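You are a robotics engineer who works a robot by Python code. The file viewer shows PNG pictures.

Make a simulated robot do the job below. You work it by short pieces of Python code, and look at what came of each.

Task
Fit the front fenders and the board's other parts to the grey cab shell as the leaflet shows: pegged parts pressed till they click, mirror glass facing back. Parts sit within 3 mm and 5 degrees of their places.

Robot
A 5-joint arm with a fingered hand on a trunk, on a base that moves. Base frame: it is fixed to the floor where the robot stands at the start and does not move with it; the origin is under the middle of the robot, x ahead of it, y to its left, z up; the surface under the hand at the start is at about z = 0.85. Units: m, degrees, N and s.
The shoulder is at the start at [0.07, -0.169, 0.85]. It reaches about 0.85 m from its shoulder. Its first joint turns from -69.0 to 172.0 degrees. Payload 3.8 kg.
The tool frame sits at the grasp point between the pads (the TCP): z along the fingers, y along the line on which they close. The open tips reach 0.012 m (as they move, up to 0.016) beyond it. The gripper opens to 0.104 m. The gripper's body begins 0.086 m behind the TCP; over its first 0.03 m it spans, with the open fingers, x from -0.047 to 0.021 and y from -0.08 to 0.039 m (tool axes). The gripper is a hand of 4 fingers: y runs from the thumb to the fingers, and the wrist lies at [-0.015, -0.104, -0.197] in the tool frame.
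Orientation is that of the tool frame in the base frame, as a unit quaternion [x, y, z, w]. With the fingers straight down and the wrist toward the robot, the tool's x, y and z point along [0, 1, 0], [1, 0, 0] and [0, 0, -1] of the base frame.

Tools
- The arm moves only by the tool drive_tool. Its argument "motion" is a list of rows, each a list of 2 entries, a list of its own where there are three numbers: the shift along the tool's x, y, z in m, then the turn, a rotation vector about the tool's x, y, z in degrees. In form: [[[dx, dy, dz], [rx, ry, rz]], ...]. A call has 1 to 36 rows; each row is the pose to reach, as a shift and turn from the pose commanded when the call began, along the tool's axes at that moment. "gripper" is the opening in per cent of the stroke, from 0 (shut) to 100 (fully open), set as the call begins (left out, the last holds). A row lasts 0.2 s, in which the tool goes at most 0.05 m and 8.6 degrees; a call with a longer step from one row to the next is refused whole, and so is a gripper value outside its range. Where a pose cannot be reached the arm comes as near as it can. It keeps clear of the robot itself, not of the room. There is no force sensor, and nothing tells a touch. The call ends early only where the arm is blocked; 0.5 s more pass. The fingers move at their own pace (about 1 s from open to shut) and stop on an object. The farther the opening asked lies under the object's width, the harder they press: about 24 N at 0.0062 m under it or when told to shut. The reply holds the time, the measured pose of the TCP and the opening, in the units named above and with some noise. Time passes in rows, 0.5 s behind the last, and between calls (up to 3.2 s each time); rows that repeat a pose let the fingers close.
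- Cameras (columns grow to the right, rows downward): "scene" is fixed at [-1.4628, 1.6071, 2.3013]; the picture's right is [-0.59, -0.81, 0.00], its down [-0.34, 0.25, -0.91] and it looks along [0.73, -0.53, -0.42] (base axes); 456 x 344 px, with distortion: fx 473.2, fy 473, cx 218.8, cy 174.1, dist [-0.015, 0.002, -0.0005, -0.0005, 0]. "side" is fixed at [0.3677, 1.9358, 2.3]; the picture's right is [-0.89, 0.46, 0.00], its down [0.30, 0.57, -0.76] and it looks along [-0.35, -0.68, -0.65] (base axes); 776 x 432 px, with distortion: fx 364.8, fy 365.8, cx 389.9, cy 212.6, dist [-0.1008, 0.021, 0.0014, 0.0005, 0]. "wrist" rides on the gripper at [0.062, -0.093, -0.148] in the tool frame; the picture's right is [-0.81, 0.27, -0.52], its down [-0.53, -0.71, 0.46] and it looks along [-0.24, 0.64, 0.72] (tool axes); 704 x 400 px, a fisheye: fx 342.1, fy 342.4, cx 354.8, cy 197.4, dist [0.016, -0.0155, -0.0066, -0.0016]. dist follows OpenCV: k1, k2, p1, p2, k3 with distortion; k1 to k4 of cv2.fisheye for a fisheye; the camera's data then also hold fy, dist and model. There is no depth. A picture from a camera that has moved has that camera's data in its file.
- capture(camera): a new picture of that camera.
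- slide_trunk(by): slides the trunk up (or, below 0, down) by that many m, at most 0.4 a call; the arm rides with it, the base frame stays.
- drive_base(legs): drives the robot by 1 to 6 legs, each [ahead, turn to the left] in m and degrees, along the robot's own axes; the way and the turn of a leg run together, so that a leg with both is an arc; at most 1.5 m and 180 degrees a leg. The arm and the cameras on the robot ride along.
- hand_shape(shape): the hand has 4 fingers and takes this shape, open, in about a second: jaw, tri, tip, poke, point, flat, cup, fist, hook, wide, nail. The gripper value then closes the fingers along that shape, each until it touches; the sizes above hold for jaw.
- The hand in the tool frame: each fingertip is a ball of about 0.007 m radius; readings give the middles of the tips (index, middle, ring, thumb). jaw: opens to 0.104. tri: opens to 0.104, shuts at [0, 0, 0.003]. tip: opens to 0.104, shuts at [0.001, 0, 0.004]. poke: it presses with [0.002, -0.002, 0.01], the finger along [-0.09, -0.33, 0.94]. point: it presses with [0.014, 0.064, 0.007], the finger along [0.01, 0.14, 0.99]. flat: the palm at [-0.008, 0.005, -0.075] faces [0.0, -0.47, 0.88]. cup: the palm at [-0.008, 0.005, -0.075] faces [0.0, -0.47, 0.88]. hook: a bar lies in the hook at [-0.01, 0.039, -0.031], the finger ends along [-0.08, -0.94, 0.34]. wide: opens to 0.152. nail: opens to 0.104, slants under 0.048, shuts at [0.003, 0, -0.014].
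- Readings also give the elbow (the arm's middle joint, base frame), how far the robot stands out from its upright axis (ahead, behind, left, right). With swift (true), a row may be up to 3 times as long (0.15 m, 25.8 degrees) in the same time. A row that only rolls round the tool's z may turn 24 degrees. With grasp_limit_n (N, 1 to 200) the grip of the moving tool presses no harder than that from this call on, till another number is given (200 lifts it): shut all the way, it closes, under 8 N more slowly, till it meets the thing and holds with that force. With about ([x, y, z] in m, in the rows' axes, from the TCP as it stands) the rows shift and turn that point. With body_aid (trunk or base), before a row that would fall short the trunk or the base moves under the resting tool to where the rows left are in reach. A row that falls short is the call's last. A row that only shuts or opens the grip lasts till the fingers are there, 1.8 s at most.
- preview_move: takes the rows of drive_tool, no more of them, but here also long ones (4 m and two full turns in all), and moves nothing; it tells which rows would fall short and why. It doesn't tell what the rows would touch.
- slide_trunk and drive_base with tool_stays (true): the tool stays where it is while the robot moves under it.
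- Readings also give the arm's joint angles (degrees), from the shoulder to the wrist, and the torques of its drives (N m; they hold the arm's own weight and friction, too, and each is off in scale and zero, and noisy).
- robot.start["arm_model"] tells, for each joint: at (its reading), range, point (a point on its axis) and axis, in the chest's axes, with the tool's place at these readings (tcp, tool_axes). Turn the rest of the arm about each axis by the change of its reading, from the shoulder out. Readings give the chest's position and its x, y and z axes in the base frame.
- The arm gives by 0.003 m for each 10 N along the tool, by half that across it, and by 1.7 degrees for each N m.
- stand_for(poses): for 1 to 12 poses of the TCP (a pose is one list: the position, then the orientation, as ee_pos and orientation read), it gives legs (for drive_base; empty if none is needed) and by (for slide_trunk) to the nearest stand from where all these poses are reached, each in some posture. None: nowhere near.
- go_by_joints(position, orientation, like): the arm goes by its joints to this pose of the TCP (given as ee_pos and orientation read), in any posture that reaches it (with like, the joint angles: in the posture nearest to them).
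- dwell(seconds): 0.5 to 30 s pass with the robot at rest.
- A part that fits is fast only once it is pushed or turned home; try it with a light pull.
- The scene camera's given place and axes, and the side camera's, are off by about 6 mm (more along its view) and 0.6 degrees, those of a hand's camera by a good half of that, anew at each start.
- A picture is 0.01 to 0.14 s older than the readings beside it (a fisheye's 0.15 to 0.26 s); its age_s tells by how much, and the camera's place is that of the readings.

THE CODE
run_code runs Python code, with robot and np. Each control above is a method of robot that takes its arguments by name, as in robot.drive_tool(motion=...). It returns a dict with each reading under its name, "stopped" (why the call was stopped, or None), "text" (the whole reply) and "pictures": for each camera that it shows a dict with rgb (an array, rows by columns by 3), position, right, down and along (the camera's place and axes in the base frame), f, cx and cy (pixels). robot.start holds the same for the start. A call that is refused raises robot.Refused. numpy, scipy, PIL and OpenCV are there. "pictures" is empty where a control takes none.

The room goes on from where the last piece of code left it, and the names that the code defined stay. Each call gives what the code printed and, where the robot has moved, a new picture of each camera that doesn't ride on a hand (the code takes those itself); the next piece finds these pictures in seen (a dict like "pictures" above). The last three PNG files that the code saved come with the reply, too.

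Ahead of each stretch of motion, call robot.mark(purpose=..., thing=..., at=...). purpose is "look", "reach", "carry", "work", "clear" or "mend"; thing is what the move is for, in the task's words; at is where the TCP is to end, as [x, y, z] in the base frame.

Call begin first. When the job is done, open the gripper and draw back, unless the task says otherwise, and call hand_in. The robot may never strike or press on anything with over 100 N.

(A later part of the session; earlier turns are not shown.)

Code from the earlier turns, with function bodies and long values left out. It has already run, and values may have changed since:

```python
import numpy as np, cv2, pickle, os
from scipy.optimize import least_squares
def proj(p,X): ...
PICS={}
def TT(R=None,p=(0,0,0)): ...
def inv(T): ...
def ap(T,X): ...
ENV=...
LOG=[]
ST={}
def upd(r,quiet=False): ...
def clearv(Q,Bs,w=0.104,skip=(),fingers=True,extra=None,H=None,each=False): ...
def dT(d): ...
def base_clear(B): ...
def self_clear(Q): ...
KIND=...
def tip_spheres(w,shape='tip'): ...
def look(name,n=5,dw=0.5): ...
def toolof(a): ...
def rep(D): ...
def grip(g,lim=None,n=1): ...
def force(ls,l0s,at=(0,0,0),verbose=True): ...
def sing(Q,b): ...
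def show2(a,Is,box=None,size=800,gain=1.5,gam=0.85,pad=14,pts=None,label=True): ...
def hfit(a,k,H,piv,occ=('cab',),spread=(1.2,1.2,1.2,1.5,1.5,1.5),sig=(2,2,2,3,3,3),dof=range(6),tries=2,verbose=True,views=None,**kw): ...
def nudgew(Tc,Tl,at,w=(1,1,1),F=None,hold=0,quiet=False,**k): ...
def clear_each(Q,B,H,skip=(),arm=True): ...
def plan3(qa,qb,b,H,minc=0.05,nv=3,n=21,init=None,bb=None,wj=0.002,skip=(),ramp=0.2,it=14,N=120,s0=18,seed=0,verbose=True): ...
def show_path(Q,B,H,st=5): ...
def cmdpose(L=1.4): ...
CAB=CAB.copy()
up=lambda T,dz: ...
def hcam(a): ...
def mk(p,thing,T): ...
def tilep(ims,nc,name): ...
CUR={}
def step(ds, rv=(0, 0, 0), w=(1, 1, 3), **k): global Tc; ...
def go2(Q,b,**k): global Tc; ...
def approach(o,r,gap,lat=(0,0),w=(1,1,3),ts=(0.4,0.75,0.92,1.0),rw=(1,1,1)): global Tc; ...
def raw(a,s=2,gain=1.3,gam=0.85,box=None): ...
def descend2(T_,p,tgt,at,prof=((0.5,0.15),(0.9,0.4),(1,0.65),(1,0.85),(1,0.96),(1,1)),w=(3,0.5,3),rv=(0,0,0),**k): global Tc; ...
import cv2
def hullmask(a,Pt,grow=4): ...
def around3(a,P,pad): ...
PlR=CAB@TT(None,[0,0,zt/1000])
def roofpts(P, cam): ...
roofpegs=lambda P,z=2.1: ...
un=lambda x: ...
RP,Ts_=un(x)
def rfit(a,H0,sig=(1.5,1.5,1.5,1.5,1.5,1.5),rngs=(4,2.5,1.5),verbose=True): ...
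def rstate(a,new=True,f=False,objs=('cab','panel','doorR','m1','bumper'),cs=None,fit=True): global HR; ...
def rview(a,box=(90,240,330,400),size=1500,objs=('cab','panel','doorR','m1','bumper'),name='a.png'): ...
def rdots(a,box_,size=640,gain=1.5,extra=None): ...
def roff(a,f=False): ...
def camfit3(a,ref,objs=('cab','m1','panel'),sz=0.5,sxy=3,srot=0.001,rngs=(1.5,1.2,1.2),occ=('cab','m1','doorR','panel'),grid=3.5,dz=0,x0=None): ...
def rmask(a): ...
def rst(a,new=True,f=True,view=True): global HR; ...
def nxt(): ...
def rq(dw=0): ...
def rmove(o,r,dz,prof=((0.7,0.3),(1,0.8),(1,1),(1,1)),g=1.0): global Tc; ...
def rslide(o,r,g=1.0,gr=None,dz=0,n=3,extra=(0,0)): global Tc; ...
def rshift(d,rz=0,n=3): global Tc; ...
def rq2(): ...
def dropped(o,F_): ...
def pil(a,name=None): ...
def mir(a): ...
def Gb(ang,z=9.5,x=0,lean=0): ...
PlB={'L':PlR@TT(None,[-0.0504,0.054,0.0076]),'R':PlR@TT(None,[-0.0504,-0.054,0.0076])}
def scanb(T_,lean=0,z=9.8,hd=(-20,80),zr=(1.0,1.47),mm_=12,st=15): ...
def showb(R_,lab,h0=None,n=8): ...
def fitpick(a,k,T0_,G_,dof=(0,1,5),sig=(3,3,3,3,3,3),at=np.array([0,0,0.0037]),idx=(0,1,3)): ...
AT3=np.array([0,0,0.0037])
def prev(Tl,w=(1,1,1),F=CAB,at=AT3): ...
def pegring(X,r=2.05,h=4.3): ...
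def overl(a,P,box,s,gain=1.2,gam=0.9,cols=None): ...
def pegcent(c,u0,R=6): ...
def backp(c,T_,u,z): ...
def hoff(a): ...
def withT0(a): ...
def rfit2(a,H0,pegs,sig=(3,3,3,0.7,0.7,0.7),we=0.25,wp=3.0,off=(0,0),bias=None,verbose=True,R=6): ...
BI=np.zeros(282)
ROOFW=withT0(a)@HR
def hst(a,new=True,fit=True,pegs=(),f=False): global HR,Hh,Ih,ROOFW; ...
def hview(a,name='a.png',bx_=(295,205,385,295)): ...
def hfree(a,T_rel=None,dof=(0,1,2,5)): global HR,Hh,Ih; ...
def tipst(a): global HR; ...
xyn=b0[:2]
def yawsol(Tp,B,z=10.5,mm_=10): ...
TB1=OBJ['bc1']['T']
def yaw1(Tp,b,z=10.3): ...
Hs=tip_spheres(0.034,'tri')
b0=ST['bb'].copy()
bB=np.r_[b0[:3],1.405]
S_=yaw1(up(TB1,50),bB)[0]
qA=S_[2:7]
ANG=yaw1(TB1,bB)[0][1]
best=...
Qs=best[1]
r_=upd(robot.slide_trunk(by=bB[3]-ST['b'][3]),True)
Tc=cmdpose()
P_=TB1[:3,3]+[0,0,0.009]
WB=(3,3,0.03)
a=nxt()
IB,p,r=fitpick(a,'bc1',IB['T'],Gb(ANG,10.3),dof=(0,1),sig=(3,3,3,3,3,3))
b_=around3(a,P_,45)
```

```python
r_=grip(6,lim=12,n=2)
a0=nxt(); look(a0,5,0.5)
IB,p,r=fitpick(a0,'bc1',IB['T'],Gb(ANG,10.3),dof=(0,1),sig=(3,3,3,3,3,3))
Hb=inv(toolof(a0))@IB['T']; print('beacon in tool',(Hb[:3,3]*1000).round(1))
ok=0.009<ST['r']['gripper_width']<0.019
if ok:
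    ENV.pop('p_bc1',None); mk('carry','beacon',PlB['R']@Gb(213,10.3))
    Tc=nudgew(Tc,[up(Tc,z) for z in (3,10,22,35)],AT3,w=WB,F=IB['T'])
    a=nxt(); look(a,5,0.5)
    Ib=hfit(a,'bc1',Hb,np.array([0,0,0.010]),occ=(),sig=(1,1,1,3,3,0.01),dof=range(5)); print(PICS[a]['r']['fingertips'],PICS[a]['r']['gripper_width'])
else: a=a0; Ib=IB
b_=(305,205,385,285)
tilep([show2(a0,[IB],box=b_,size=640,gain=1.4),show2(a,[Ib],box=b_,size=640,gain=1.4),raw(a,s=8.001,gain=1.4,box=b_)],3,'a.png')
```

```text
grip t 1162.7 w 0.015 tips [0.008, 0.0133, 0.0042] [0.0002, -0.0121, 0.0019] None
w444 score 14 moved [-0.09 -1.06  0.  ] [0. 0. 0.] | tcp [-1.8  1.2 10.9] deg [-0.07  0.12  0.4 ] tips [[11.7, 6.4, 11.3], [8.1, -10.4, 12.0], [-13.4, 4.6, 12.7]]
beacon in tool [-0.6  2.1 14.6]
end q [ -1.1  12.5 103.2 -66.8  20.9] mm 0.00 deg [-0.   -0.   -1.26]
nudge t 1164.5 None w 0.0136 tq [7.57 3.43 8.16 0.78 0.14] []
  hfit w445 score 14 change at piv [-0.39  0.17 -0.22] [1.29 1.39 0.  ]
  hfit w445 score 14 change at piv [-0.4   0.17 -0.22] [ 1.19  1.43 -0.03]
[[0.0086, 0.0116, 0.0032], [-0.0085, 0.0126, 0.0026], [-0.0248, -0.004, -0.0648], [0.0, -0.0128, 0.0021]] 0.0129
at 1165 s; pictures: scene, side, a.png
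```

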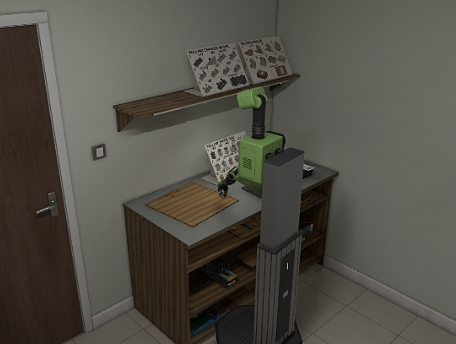

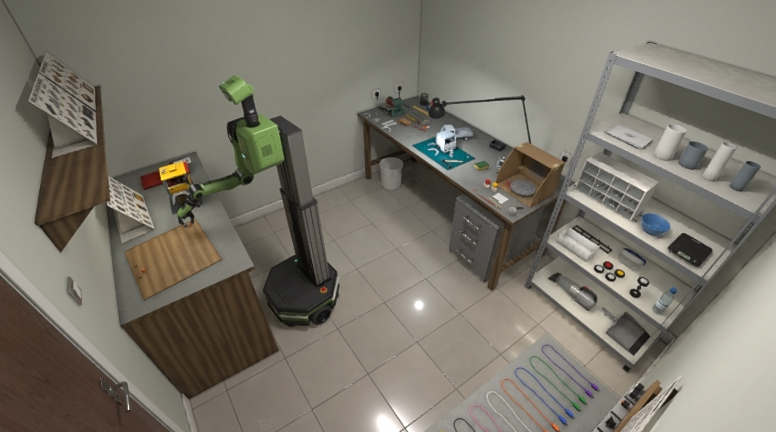

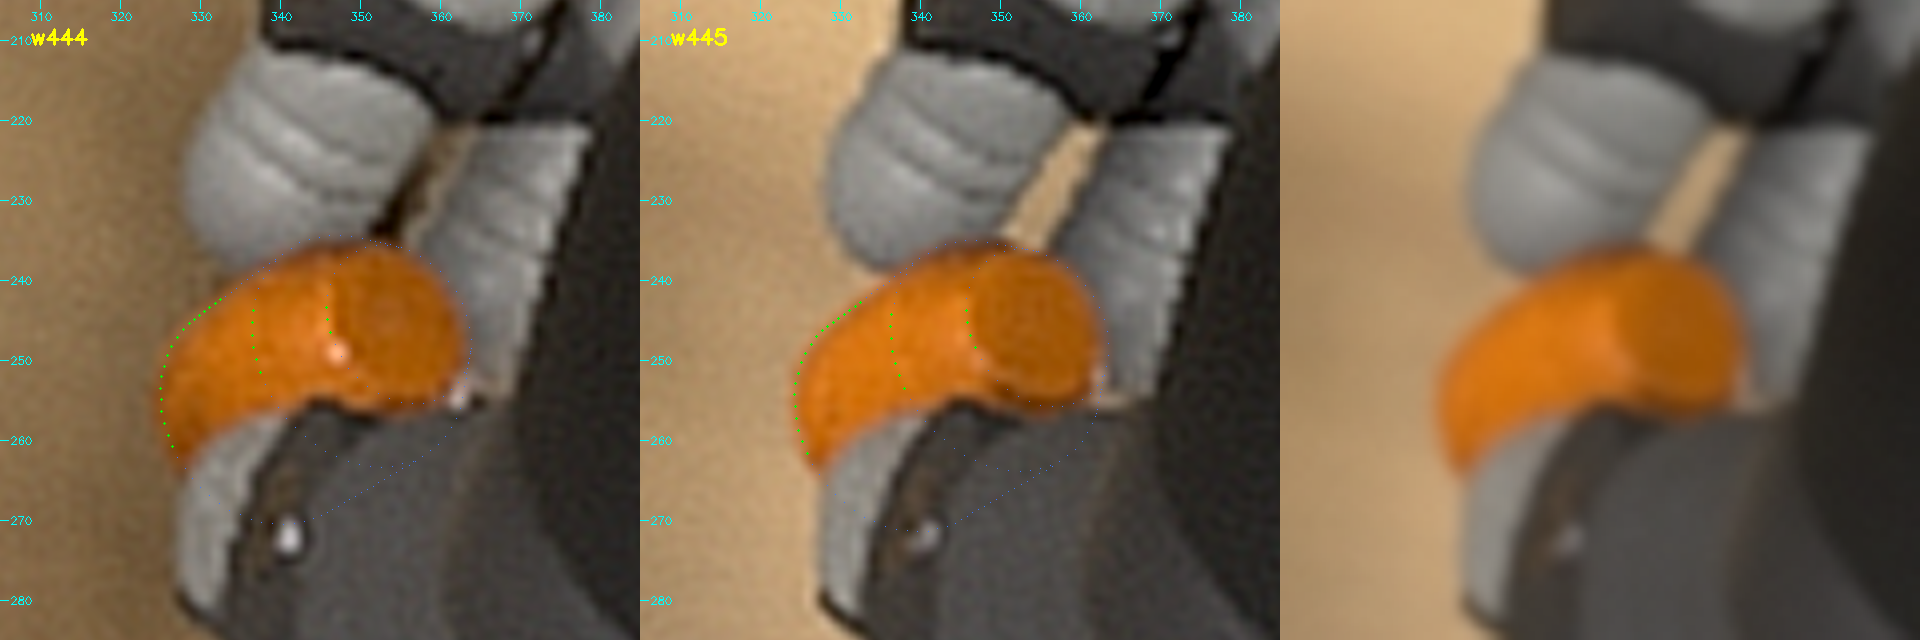

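```python
TH_=np.linspace(0,2*np.pi,48,endpoint=False)
def bprof(P): return [(0,P[0]),(P[4]*0.45,P[1]),(P[4]*0.72,P[2]),(P[4]*0.88,P[5]),(P[4],P[3])]
def bhull(c,T_,P):
    X=np.concatenate([np.c_[r_*np.cos(TH_),r_*np.sin(TH_),np.full(48,z_)] for z_,r_ in bprof(P)])/1000; uv=proj(c,ap(T_,X))
    from scipy.spatial import ConvexHull
    h=ConvexHull(uv); return uv[h.vertices],h.equations
def orange(c):
    im=c['rgb'].astype(np.float32); return cv2.GaussianBlur(im[...,0]-im[...,1]*1.12,(0,0),0.5)/(cv2.GaussianBlur(im[...,0],(0,0),1.5)+25)
def bobs(c,T_,P,rng=2.5,sector=None):
    V,E=bhull(c,T_,P); V=np.r_[V,V[:1]]; s=np.r_[0,np.cumsum(np.linalg.norm(np.diff(V,axis=0),axis=1))]; t=np.arange(0,s[-1],1.0); U=np.c_[np.interp(t,s,V[:,0]),np.interp(t,s,V[:,1])]
    tg=np.roll(U,-1,0)-np.roll(U,1,0); tg/=np.linalg.norm(tg,axis=1)[:,None]; n=np.c_[tg[:,1],-tg[:,0]]; n*=np.sign(((U-U.mean(0))*n).sum(1))[:,None]
    ss=np.arange(-rng-2,rng+2.01,0.25); W=(U[:,None]+ss[None,:,None]*n[:,None]).astype(np.float32); pr=cv2.remap(orange(c),W[...,0],W[...,1],cv2.INTER_LINEAR)
    gr=pr[:,:-4]-pr[:,4:]; sc=ss[2:-2]; m=(gr*(np.abs(sc)<=rng)).argmax(1); gm=gr[np.arange(len(U)),m]; w=np.clip(gr-0.25*gm[:,None],0,None)*(np.abs(sc[None]-sc[m][:,None])<=1.75); d=(w*sc).sum(1)/(w.sum(1)+1e-9)
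    ang=np.degrees(np.arctan2(n[:,1],n[:,0]))%360; ok=gm>0.03
    if sector is not None: ok&=((ang-sector[0])%360<(sector[1]-sector[0])%360)
    return (U+d[:,None]*n)[ok]
def bres(c,T_,P,O_): E=bhull(c,T_,P)[1]; return (O_@E[:,:2].T+E[:,2]).max(1)
BP=np.array([8.56,8.5,8.3,5.7,18.8,7.0]); vs_=['w442','w443']; Tb0=[inv(withT0(v))@IB['T'] for v in vs_]; x=np.r_[BP,np.zeros(4)]
for rng in (3,2,2):
    Tf=lambda x,i:Tb0[i]@TT(None,[x[6+2*i]/1000,x[7+2*i]/1000,0])
    Ob=[bobs(hcam(v),Tf(x,i),x[:6],rng,sector=(100,350) if v=='w442' else None) for i,v in enumerate(vs_)]
    s=least_squares(lambda x:np.r_[np.concatenate([bres(hcam(v),Tf(x,i),x[:6],Ob[i]) for i,v in enumerate(vs_)]),(x[:6]-BP)*[1,1,1,2,3,1]],x,loss='soft_l1',f_scale=0.3); x=s.x
BP=x[:6].copy(); print('profile',BP.round(2),x[6:].round(2),'med',np.median(np.abs(s.fun)).round(2),[len(o_) for o_ in Ob])
def bfit(a,H0,sig=(1,1,0.3,3,3),sector=(170,350),verbose=True):
    c=hcam(a); A=TT(None,[0,0,0.011]); un=lambda x:H0@A@dT(np.r_[x[:3]*1e-3,np.radians(x[3:5]),0])@inv(A); x=np.zeros(5)
    for rng in (3,2,1.5):
        O_=bobs(c,un(x),BP,rng,sector); s=least_squares(lambda x:np.r_[bres(c,un(x),BP,O_),x/np.array(sig)*0.8],x,loss='soft_l1',f_scale=0.3); x=s.x
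    H_=un(x); ft=ap(inv(H_),np.array(PICS[a]['r']['fingertips'])[[0,1,3]])*1000
    if verbose: print(' bfit',a,len(O_),'med %.2f'%np.median(np.abs(s.fun[:-5])),'d',x.round(2),'foot',(H_[:3,3]*1000).round(2),'axis',np.degrees(H_[:2,2]).round(1),'tips r',np.hypot(ft[:,0],ft[:,1]).round(1),'z',ft[:,2].round(1))
    return H_,O_
def bshow(a,H_,O_,bx_=(305,205,385,285),s=8.001,extra=()):
    c=hcam(a); im=overl(a,list(extra),bx_,s,gain=1.3); V=bhull(c,H_,BP)[0]; cv2.polylines(im,[((V-bx_[:2])*s).round().astype(np.int32)],True,(0,0,255),1)
    for u in (O_-bx_[:2])*s: cv2.circle(im,(int(u[0]),int(u[1])),1,(255,255,255),-1)
    return im
Hb443=Tf(x,1); print('w443 foot',(Hb443[:3,3]*1000).round(2))
H4,O4=bfit('w444',Hb443); H5,O5=bfit('w445',H4)
tilep([bshow('w443',Hb443,Ob[1]),bshow('w444',H4,O4),bshow('w445',H5,O5)],3,'a.png')
Hb=H5
for hd in (-12,-16,-20):
  for z in (1.405,1.45):
    for dz in (0,45):
        print(hd,z,dz,[r_[1:].round(0).tolist() for r_ in yaw1(up(PlB['R'],dz),np.r_[xyn,hd,z])])
```

```text
profile [ 8.91  8.5   8.37  5.73 18.66  6.93] [0.81 0.87 0.22 0.99] med 0.18 [64, 118]
w443 foot [ 0.39  2.13 14.21]
 bfit w444 57 med 0.17 d [-0.62 -0.6  -0.01 -1.5   1.06] foot [-0.68  1.57 14.22] axis [1.6 0.5] tips r [13.4 13.6 13.8] z [11.4 11.5 12.2]
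 bfit w445 57 med 0.16 d [-0.2   0.13 -0.01 -0.22  0.36] foot [-0.67  1.29 14.22] axis [1.9 0.8] tips r [13.5 13.9 14.3] z [11.5 11.5 11.9]
-12 1.405 0 [[208.0, 34.0, 25.0, 90.0, -96.0, 36.0, 19.0]]
-12 1.405 45 [[208.0, 39.0, 26.0, 92.0, -102.0, 35.0, 13.0], [257.0, -51.0, 141.0, 87.0, 6.0, 138.0, 6.0]]
-12 1.45 0 [[210.0, 30.0, 25.0, 87.0, -89.0, 37.0, 26.0]]
-12 1.45 45 [[208.0, 34.0, 25.0, 90.0, -96.0, 36.0, 19.0]]
-16 1.405 0 [[215.0, 36.0, 20.0, 89.0, -93.0, 28.0, 22.0]]
-16 1.405 45 [[214.0, 41.0, 21.0, 91.0, -99.0, 26.0, 16.0]]
-16 1.45 0 [[216.0, 33.0, 20.0, 85.0, -86.0, 28.0, 29.0]]
-16 1.45 45 [[215.0, 36.0, 20.0, 89.0, -93.0, 28.0, 22.0]]
-20 1.405 0 [[220.0, 39.0, 15.0, 86.0, -90.0, 20.0, 25.0]]
-20 1.405 45 [[220.0, 43.0, 16.0, 88.0, -97.0, 19.0, 18.0]]
-20 1.45 0 [[221.0, 35.0, 15.0, 83.0, -83.0, 20.0, 32.0]]
-20 1.45 45 [[220.0, 39.0, 15.0, 86.0, -90.0, 20.0, 25.0]]
at 1165 s; pictures: a.png
```

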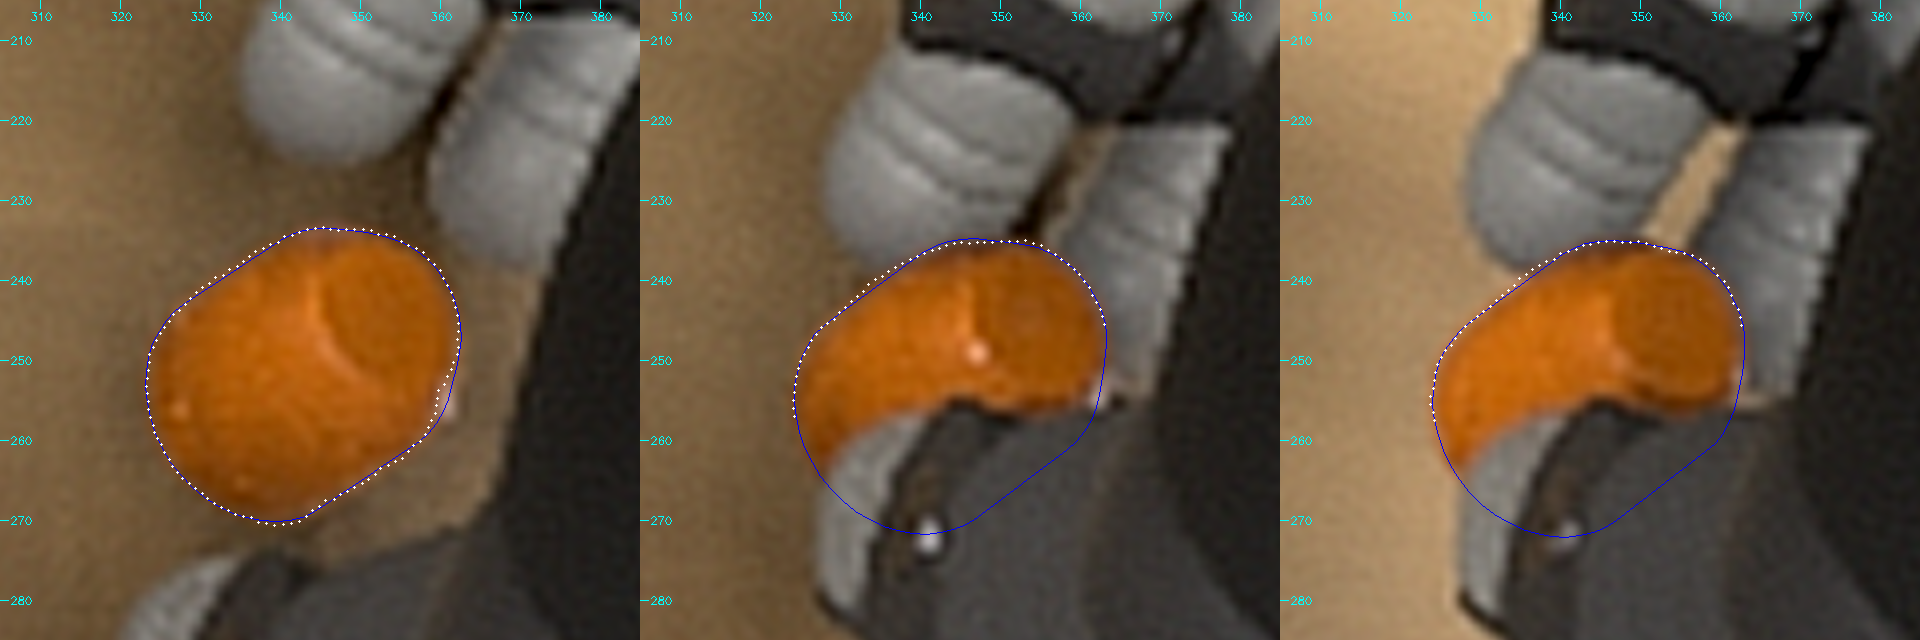

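```python
b0=ST['bb'].copy(); bP=np.r_[b0[:2],-14.5,b0[3]]
Hs=np.r_[tip_spheres(0.014,'tri'),[[*ap(Hb,np.array([0,0,0.009])),0.0105]]]
S_=yaw1(up(PlB['R'],45),bP)[0]; qA=S_[2:7]; ANG=S_[1]
Bs=np.array([np.r_[b0[:2],h_,b0[3]] for h_ in np.linspace(b0[2],bP[2]-2,12)]); d_,p_=clear_each(np.tile(qA,(12,1)),Bs,Hs); print(d_.round(3),p_[0].round(3),clearv(np.tile(qA,(12,1)),Bs,H=Hs,each=True),base_clear(Bs).min().round(3))
Qs=plan3(ST['q'],qA,b0,Hs,minc=0.06); show_path(Qs,b0,Hs,st=8)
assert d_.min()>0.022 and clear_each(Qs,np.tile(b0,(41,1)),Hs)[0].min()>0.025
mk('carry','beacon',PlB['R']@Gb(ANG,10.3))
go2(Qs,b0)
r_=upd(robot.drive_base(legs=[[0,bP[2]-ST['b'][2]]]),True); print(r_['stopped'],ST['b'])
Tc=cmdpose(); ST['bb']=ST['b'].copy()
a=nxt(); look(a,5,0.5); base_=LOG[-2:]
Hb,Ob_=bfit(a,Hb)
PICS[a]['mask0']=PICS[a]['mask'].copy()
HR=rfit(a,inv(toolof(a))@ROOFW,sig=(6,6,3,1.5,1.5,1.5),rngs=(10,6,3,1.5))
c=hcam(a); X,_,_,_=roofpts(RP,ap(inv(HR),c['position'])*1000); print('cam',(ap(inv(HR),c['position'])*1000).round(0))
tilep([overl(a,[ap(HR,X/1000),ap(HR,np.concatenate([pegring(p_) for p_ in roofpegs(RP,0)])/1000)],(100,60,560,400),3.501)],1,'a.png')
```

```text
[0.134 0.138 0.111 0.081 0.058 0.043 0.036 0.026 0.028 0.028 0.041 0.043] [ 0.866 -0.021  1.154] {'c_rear': 0.0515, 'c_rpL': 0.047, 'c_fpR': 0.0468, 'a_ws': 0.0525, 'a_m1': 0.0571, 'a_roof': 0.0428, 'a_roofb': 0.0283, 'a_horn': 0.0258} 0.044
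plan cost 0.42 len 0.30 (direct 0.30) minclear 0.034 mid 0.090 margin 14 self 0.062
[[  -1.      12.     103.     -67.      21.       0.71     0.054    0.907    0.034]
 [   7.      15.     105.     -76.      22.       0.751    0.04     0.963    0.09 ]
 [  14.      17.     104.     -83.      23.       0.782    0.025    1.006    0.134]
 [  22.      19.     101.     -89.      25.       0.813    0.011    1.052    0.159]
 [  31.      21.      97.     -96.      28.       0.843   -0.004    1.104    0.156]
 [  40.      23.      92.    -101.      30.       0.866   -0.021    1.154    0.134]]
len 0.30 {'bench': 0.041, 'board': 0.0344} self 0.062 margin 14
rows 9 t 1167.6 None q [  39.8   23.    91.3 -100.2   29.5] w 0.0124 tq [14.65  5.58  7.12  0.84  0.02] err [-2.26  0.6   0.38] []
None [  0.1785   0.1757 -14.7797   1.4056]
 bfit w446 57 med 0.19 d [0.21 0.09 0.01 1.32 0.73] foot [-0.32  1.27 14.22] axis [0.9 1.8] tips r [13.5 13.6 13.8] z [10.9 11.1 12. ]
 rfit w446 234 med 0.16 pegs [0, 1] [-0.4   0.44  0.28  0.26] d [ 0.72  0.76 -0.51 -0.45 -0.41 -0.14] sd [0.14 0.09 0.15 0.15 0.18 0.07]
cam [-54.  56. 213.]
at 1170 s; pictures: scene, side, a.png
```

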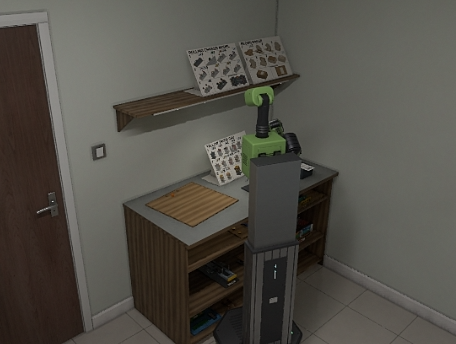

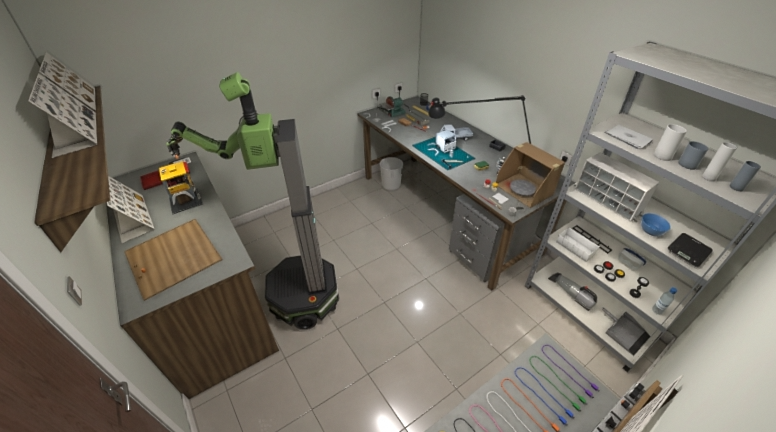

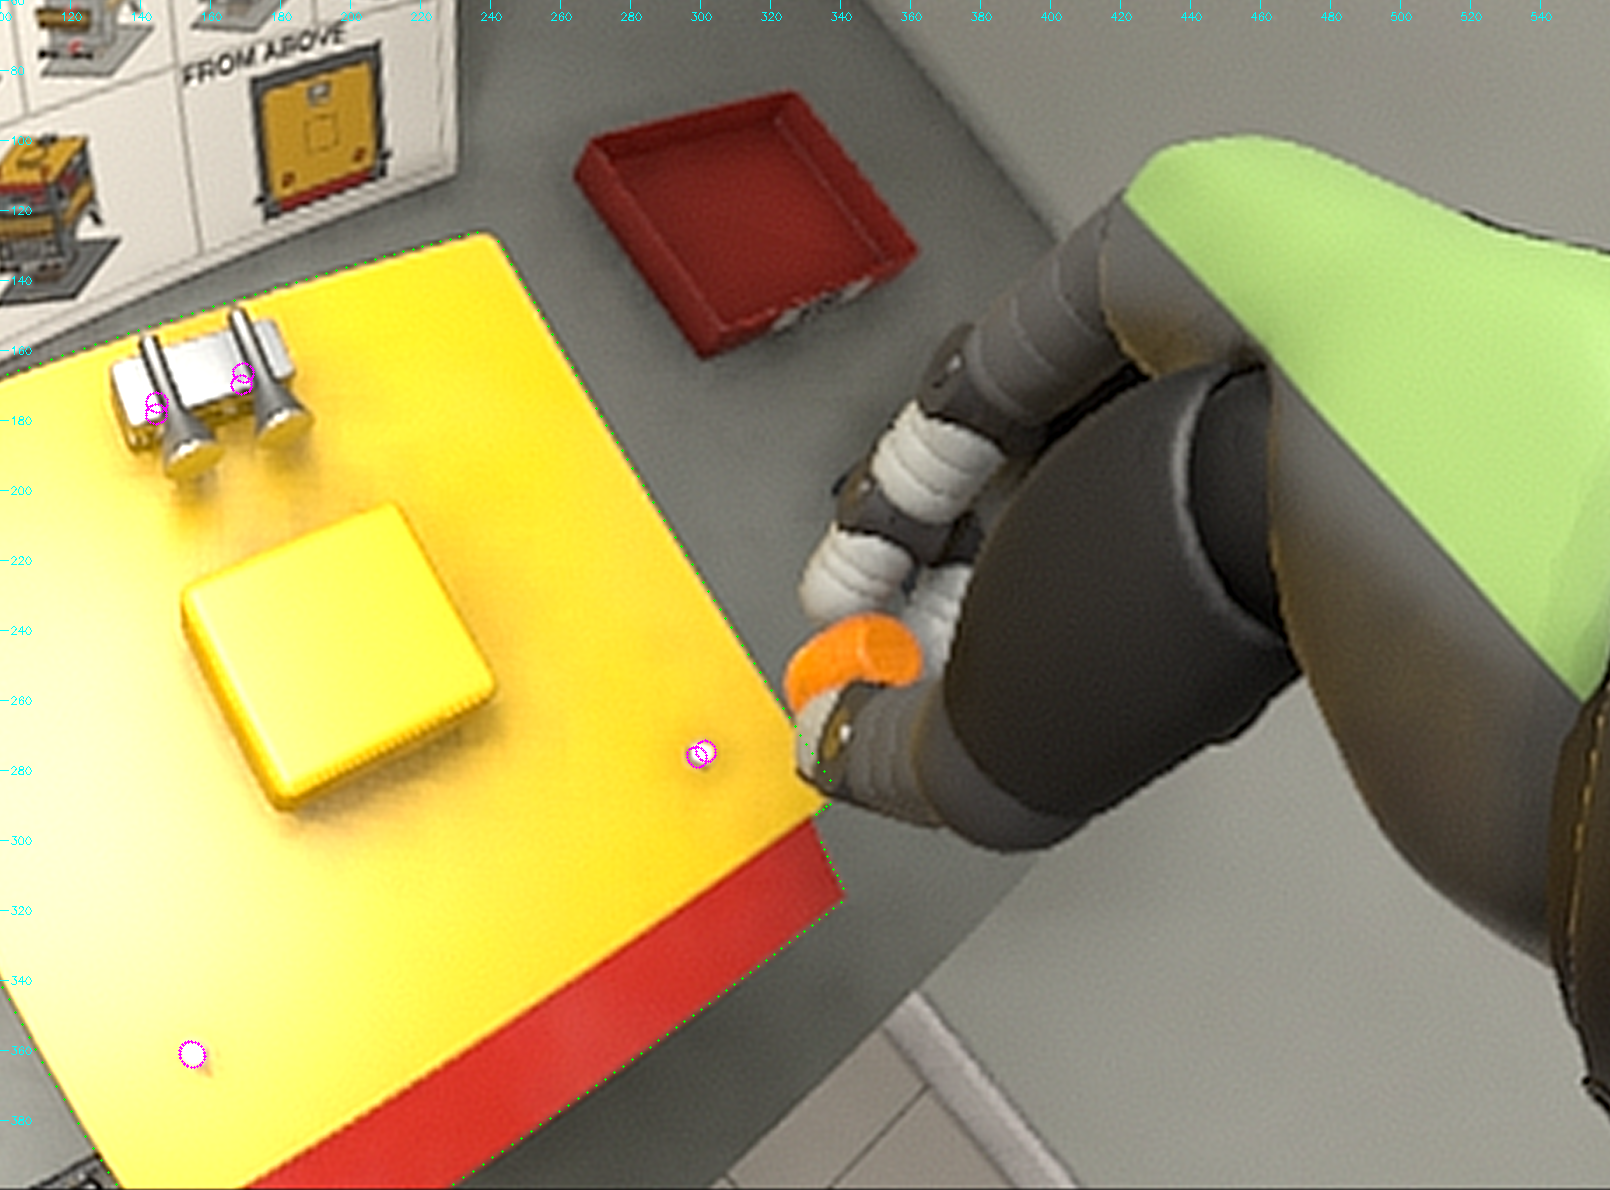

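```python
GRP=[(0,64),(64,69),(69,133),(133,138),(138,202),(202,266),(266,274),(274,282)]
BEAC=np.concatenate([np.c_[9*np.cos(TH_[::4]),9*np.sin(TH_[::4]),np.full(12,z_)] for z_ in (0,19)])/1000
def setbias(a,H0,pegs):
    global HR,BI,ROOFW
    PICS[a].setdefault('mask0',PICS[a]['mask'].copy()); PICS[a]['mask']=PICS[a]['mask0']*(1-hullmask(a,ap(Hb,BEAC),3))
    HR,o_,e_=rfit2(a,H0,pegs,we=0.25,R=5.5); BI=np.zeros(282); PICS[a]['mask']=PICS[a]['mask0']
    for lo,hi in GRP:
        k_=(o_['k']>=lo)&(o_['k']<hi)
        if k_.any(): BI[lo:hi]=np.median(e_[k_])
    ROOFW=withT0(a)@HR
def boff(a):
    P=inv(HR)@Hb; o=(P[:3,3]*1000-roofpegs(RP,0)[PI])[None]; z_=P[:3,2]; r=np.degrees([-z_[1],z_[0],0])
    CUR.update(a=a,H=Hb,F=withT0(a)@HR,at=Hb[:3,3].copy()); ft=ap(inv(HR),np.array(PICS[a]['r']['fingertips'])[[0,1,3]])*1000
    print(a,'foot (roof axes)',o.round(2).tolist(),'tilt',r.round(1),'tips z',(ft[:,2]-RP['t']).round(1),'roof vs kin',*rep(inv(PlR)@withT0(a)@HR),'w',PICS[a]['r']['gripper_width'],'F',force(LOG[-2:],base_,CUR['at'],verbose=False).round(1),'cmd-meas',((Tc[:3,3]-ST['T'][:3,3])@CAB[:3,:3]*1000).round(1)); return o,r
def bst(a,new=True,pegs=(),sig=(0.7,0.7,0.05,3,3)):
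    global HR,Hb,Ob_
    if new: look(a,5,0.5)
    PICS[a].setdefault('mask0',PICS[a]['mask'].copy()); PICS[a]['mask']=PICS[a]['mask0']*(1-hullmask(a,ap(Hb,BEAC),3))
    HR=rfit2(a,inv(withT0(a))@ROOFW,pegs,sig=(2,2,1.5,0.4,0.4,0.4),we=1.0,bias=BI,R=5.5)[0]; PICS[a]['mask']=PICS[a]['mask0']
    Hb,Ob_=bfit(a,Hb,sig=sig); return boff(a)
def bview(a,bx_=(300,215,380,295)):
    tilep([bshow(a,Hb,Ob_,bx_,11.001,extra=[ap(HR,pegring(roofpegs(RP,0)[PI])/1000),ap(Hb,pegring(np.zeros(3),2.05,0)/1000)]),raw(a,s=11.001,gain=1.1,box=bx_)],2,'a.png')
PI=1; setbias(a,HR,(0,1)); o,r=boff(a)
im0=raw(a,s=12.001,gain=1.0,box=(160,65,225,130)); im1=overl(a,[ap(HR,pegring(roofpegs(RP,0)[PI])/1000)],(285,260,315,290),26.001,gain=1.0); tilep([im0,im1],2,'b.png')
approach(o,r,12,lat=(0,0),w=WB,ts=(0.3,0.6,0.82,0.95,1.0),rw=(0.7,0.7,0))
a=nxt(); o,r=bst(a); base_=LOG[-2:]; bview(a)
```

```text
rfit2 w446 d [ 0.13 -0.09 -0.22  0.15 -0.01  0.07] pegres [-0.11  0.13  0.14  0.  ] {'left': (59, -0.37), 'right': (52, -0.33), 'fr': (4, -0.16), 'rear': (64, 0.09), 'visor': (43, -0.35), 'vr': (8, 0.53)}
w446 foot (roof axes) [[-3.35, -4.8, 42.88]] tilt [0.8 1.9 0. ] tips z [53.3 53.9 55.3] roof vs kin [ 1.98 -0.46  0.3 ] [-0.   -0.17 -0.02] w 0.0124 F [0. 0. 0.] cmd-meas [-0.1 -0.4  0.8]
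end q [ 35.7  22.2  91.4 -94.7  30.8] mm 0.00 deg [ 0.   -0.    1.08]
nudge t 1171.6 None w 0.0123 tq [14.71  4.97  7.38  0.74  0.06] []
 rfit2 w447 d [-1.11  0.15  1.38 -0.63 -0.08 -0.05] pegres [] {'left': (59, -0.53), 'right': (43, -0.41), 'rear': (61, 0.31), 'visor': (41, -0.44)}
 bfit w447 57 med 0.17 d [-0.24 -0.2  -0.   -0.02 -1.62] foot [-0.51  1.38 14.21] axis [0.4 0.3] tips r [12.9 13.3 14.8] z [10.7  9.8 12.8]
w447 foot (roof axes) [[0.04, 0.06, 11.27]] tilt [-0.  -0.4  0. ] tips z [22.1 21.1 24. ] roof vs kin [ 0.88 -0.36  1.6 ] [-0.64 -0.24 -0.06] w 0.0123 F [ 0.4 -0.  -0.9] cmd-meas [ 1.4 -1.   0.8]
at 1172 s; pictures: scene, side, b.png, a.png
```

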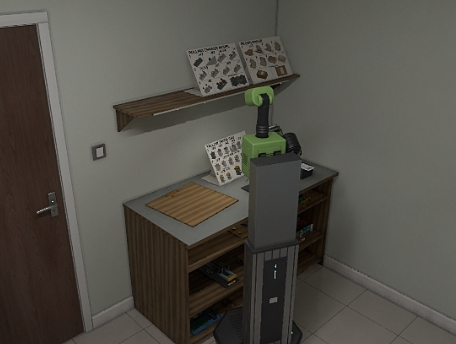

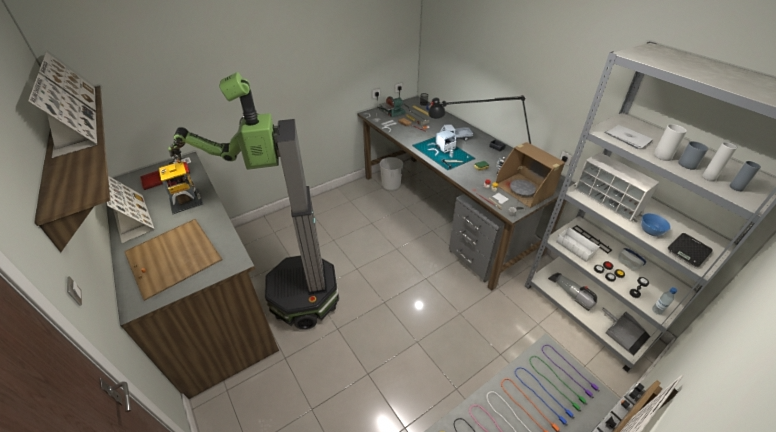

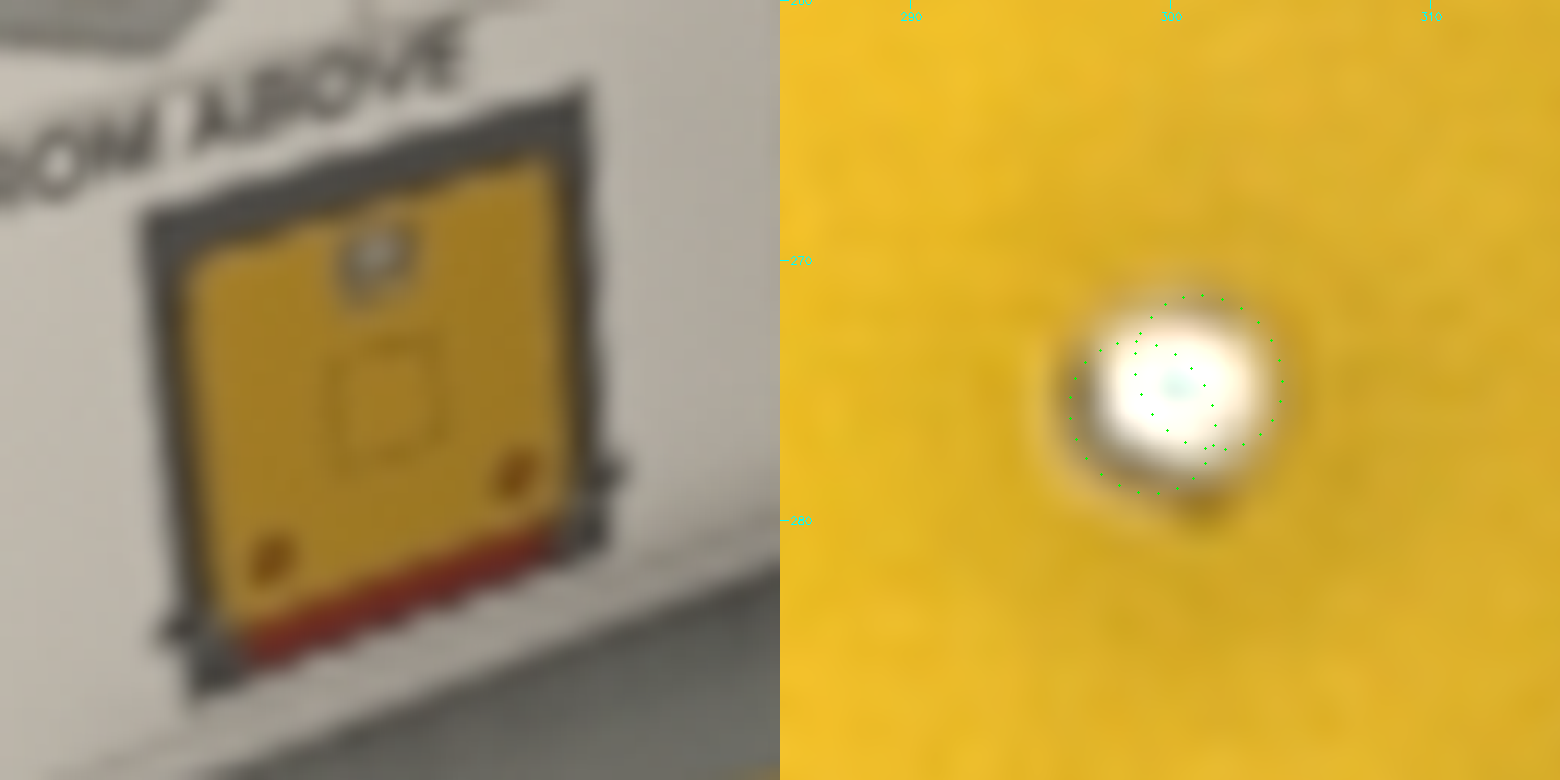

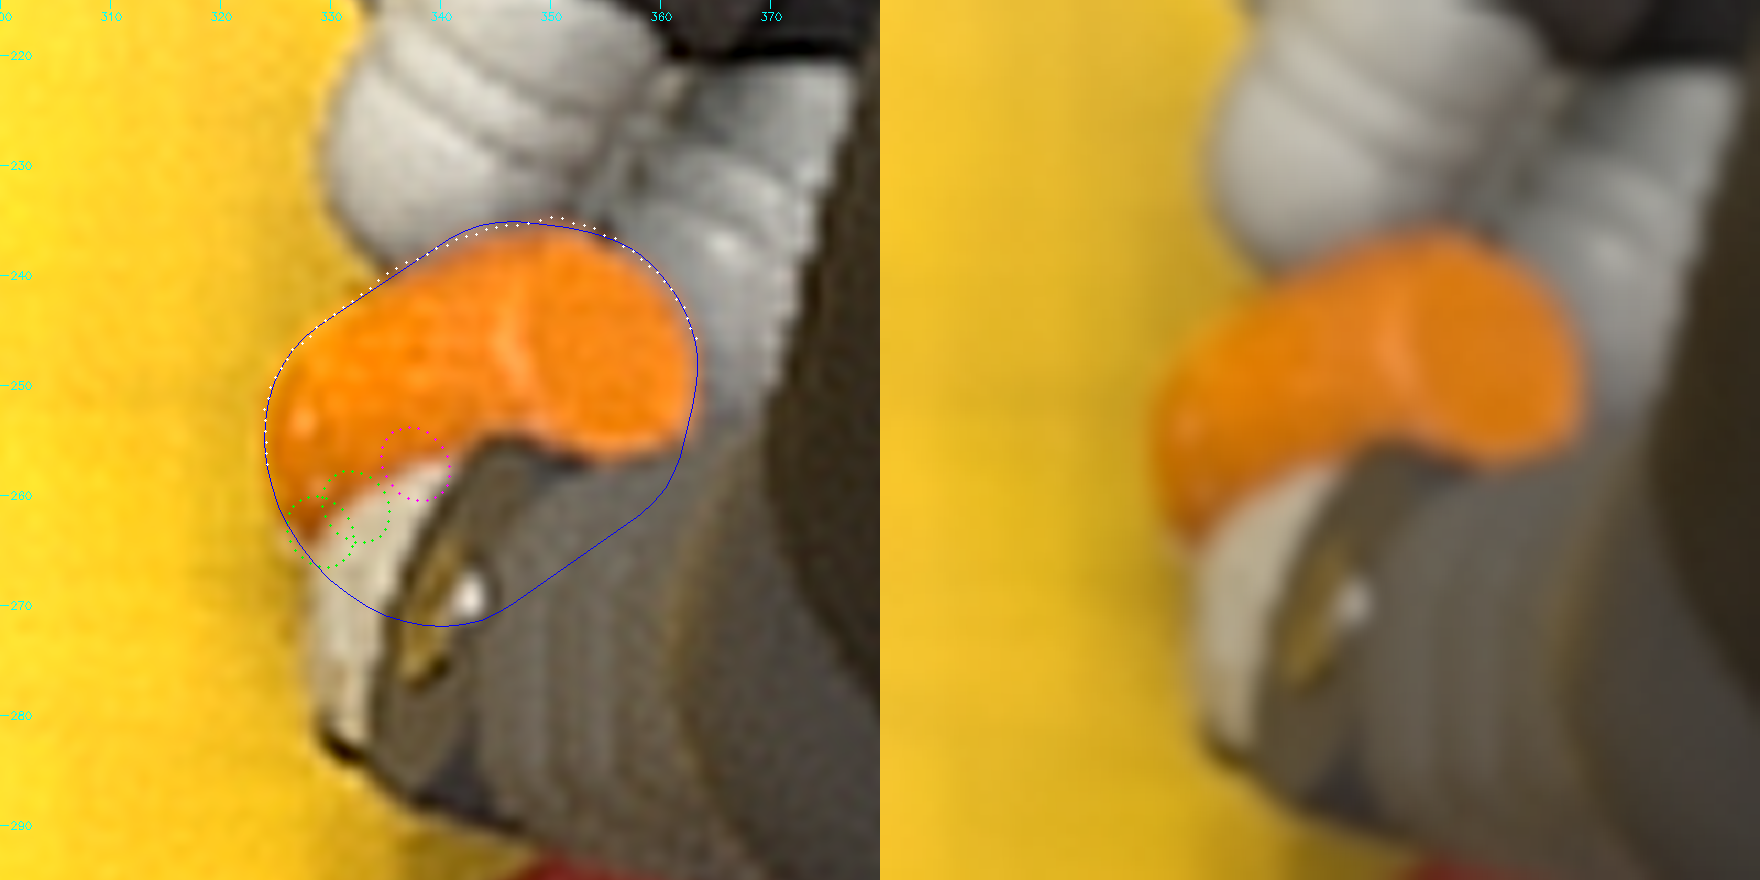

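```python
approach(o,r,5.5,lat=(0,0),w=WB,ts=(0.6,0.9,1.0),rw=(0,0,0))
a=nxt(); o,r=bst(a)
if np.hypot(*o[0,:2])<0.9:
    mk('work','beacon',up(Tc,-5.5)); d_=-o[0]*[0.7,0.7,1]-[0,0,1.0]
    step([d_*[1,1,0.25],d_*[1,1,0.6],d_],w=WB)
    a=nxt(); o,r=bst(a)
bview(a)
```

```text
end q [ 35.2  22.2  91.1 -93.9  30.9] mm 0.00 deg [ 0.   -0.    0.09]
nudge t 1173.3 None w 0.0123 tq [14.6   5.47  7.62  0.97  0.12] []
 rfit2 w448 d [-0.69 -1.03  1.01 -0.49 -0.08 -0.16] pegres [] {'left': (59, -0.47), 'right': (43, -0.52), 'rear': (61, 0.37), 'visor': (39, -0.29)}
 bfit w448 56 med 0.21 d [-0.04 -0.   -0.   -1.55 -1.31] foot [-0.74  1.67 14.21] axis [ 1.6 -1.4] tips r [12.5 13.7 14.4] z [11.2 10.5 11.4]
w448 foot (roof axes) [[0.78, -0.03, 5.16]] tilt [-2.1 -0.3  0. ] tips z [16.5 16.1 16. ] roof vs kin [ 1.3  -1.41  1.23] [-0.49 -0.24 -0.18] w 0.0123 F [ 0.6 -1.1 -0.2] cmd-meas [0.9 0.6 1.1]
end q [ 34.5  22.1  90.8 -93.   31.1] mm 0.00 deg [ 0.   -0.    0.04]
nudge t 1174.9 None w 0.012 tq [12.82  4.69  6.67  0.44 -0.02] []
 rfit2 w449 d [-0.65  0.57  1.95 -0.4  -0.17 -0.21] pegres [] {'left': (59, -0.49), 'right': (42, -0.46), 'rear': (61, 0.35), 'visor': (39, -0.14)}
 bfit w449 56 med 0.21 d [ 0.42  0.05  0.   -1.58  2.69] foot [-1.01  1.64 14.18] axis [3.8 0.8] tips r [12.9 13.4 13.8] z [11.8 11.4 12. ]
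w449 foot (roof axes) [[0.14, 0.09, 1.71]] tilt [-1.6  2.7  0. ] tips z [13.  13.5 13.7] roof vs kin [1.36 0.24 2.09] [-0.41 -0.33 -0.22] w 0.012 F [-0.4 -0.5 -3. ] cmd-meas [ 0.8 -0.9 -2.5]
at 1175 s; pictures: scene, side, a.png
```

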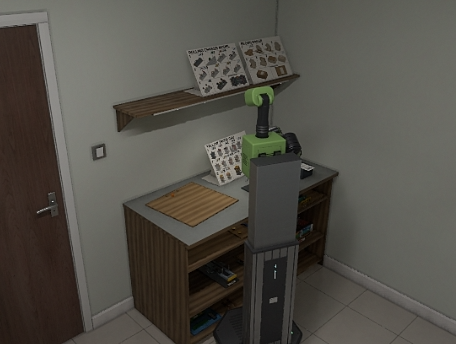

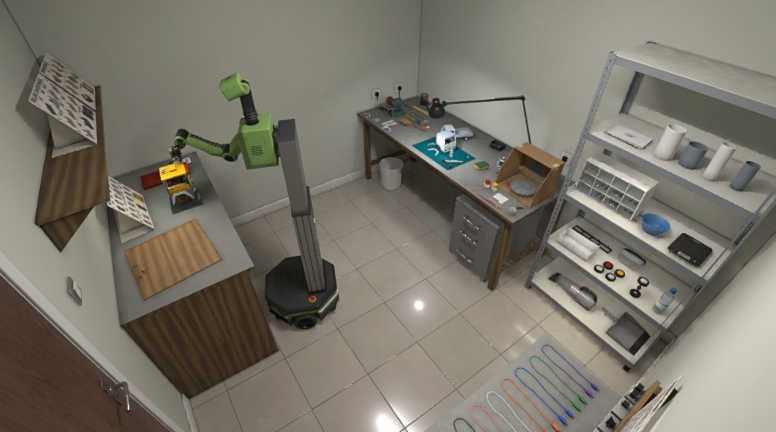

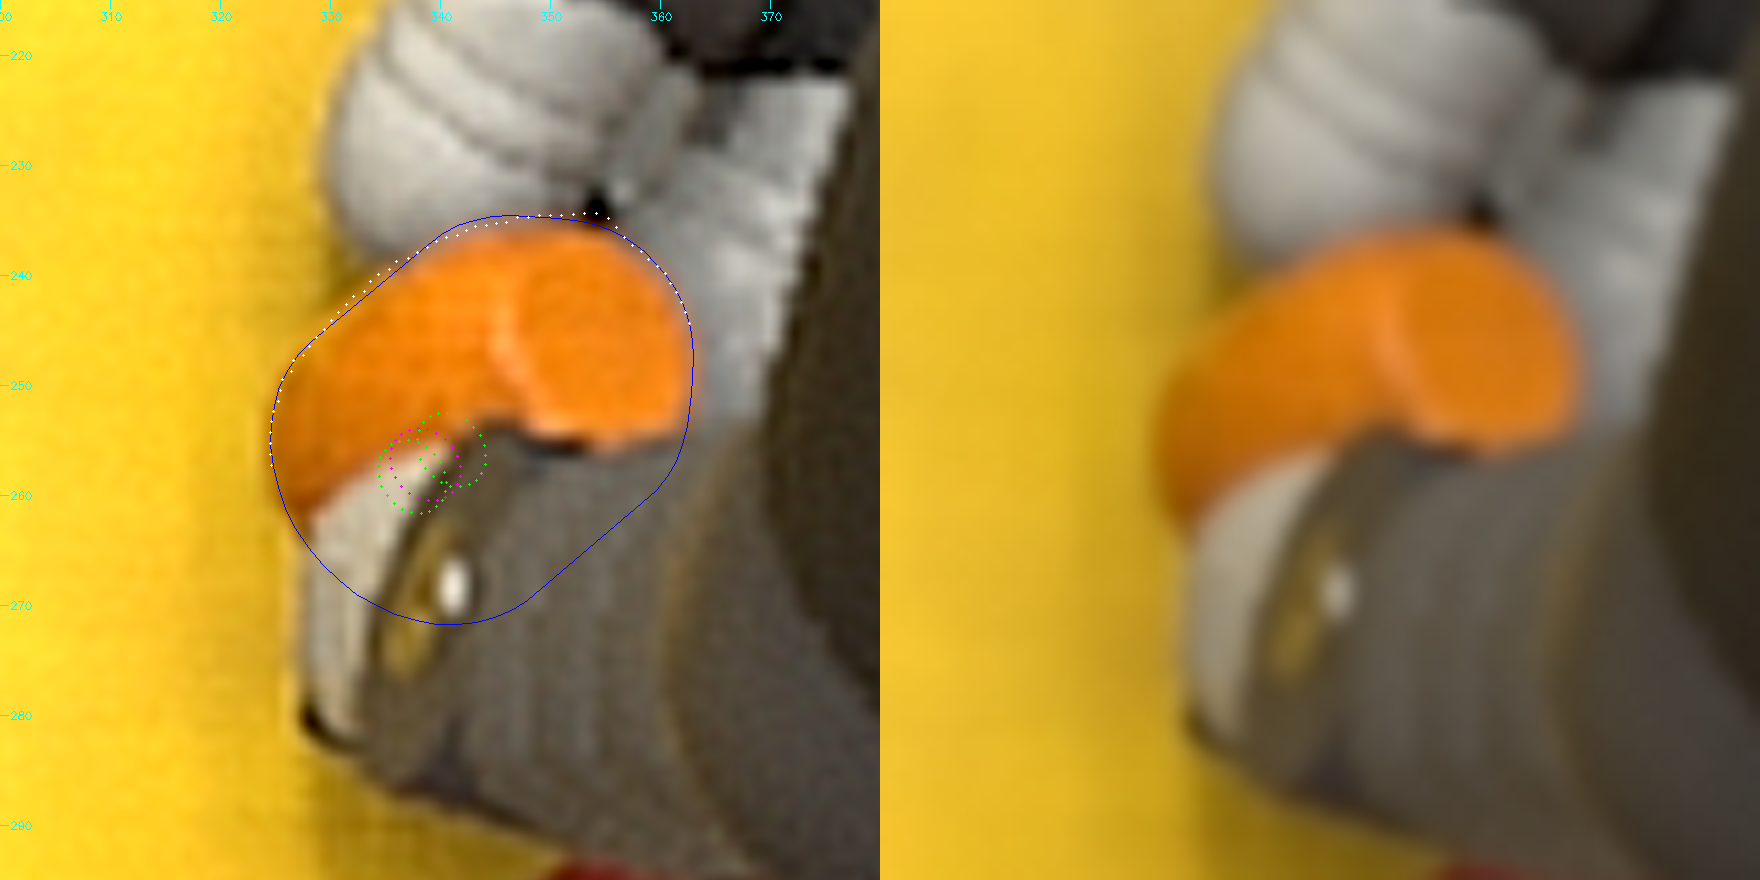

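```python
a1=a
step([(0,0,-1.5),(0,0,-3),(0,0,-4)],w=WB)
a=nxt(); o,r=bst(a); bx_=(300,215,380,295)
tilep([raw(v,s=8.001,gain=1.1,box=bx_) for v in ('w448',a1,a)],3,'a.png')
```

```text
end q [ 34.1  22.1  90.6 -92.4  31.2] mm 0.00 deg [ 0.   -0.    0.09]
nudge t 1176.1 None w 0.0119 tq [9.96 3.77 4.86 0.38 0.13] []
 rfit2 w450 d [-0.57  0.17  0.81 -0.46 -0.1  -0.13] pegres [] {'left': (59, -0.51), 'right': (42, -0.46), 'rear': (60, 0.29), 'visor': (38, -0.22)}
 bfit w450 56 med 0.26 d [-0.09 -0.14 -0.   -0.23  1.53] foot [-1.29  1.32 14.16] axis [4.4 2.2] tips r [13.  12.6 14.5] z [12.1 10.7 11.1]
w450 foot (roof axes) [[-0.07, -0.18, 1.16]] tilt [-1.   3.7  0. ] tips z [12.5 12.2 12.5] roof vs kin [ 1.42 -0.24  1.02] [-0.46 -0.27 -0.15] w 0.012 F [ 2.2 -1.1 -8.9] cmd-meas [ 0.5 -0.7 -6. ]
at 1177 s; pictures: scene, side, a.png
```

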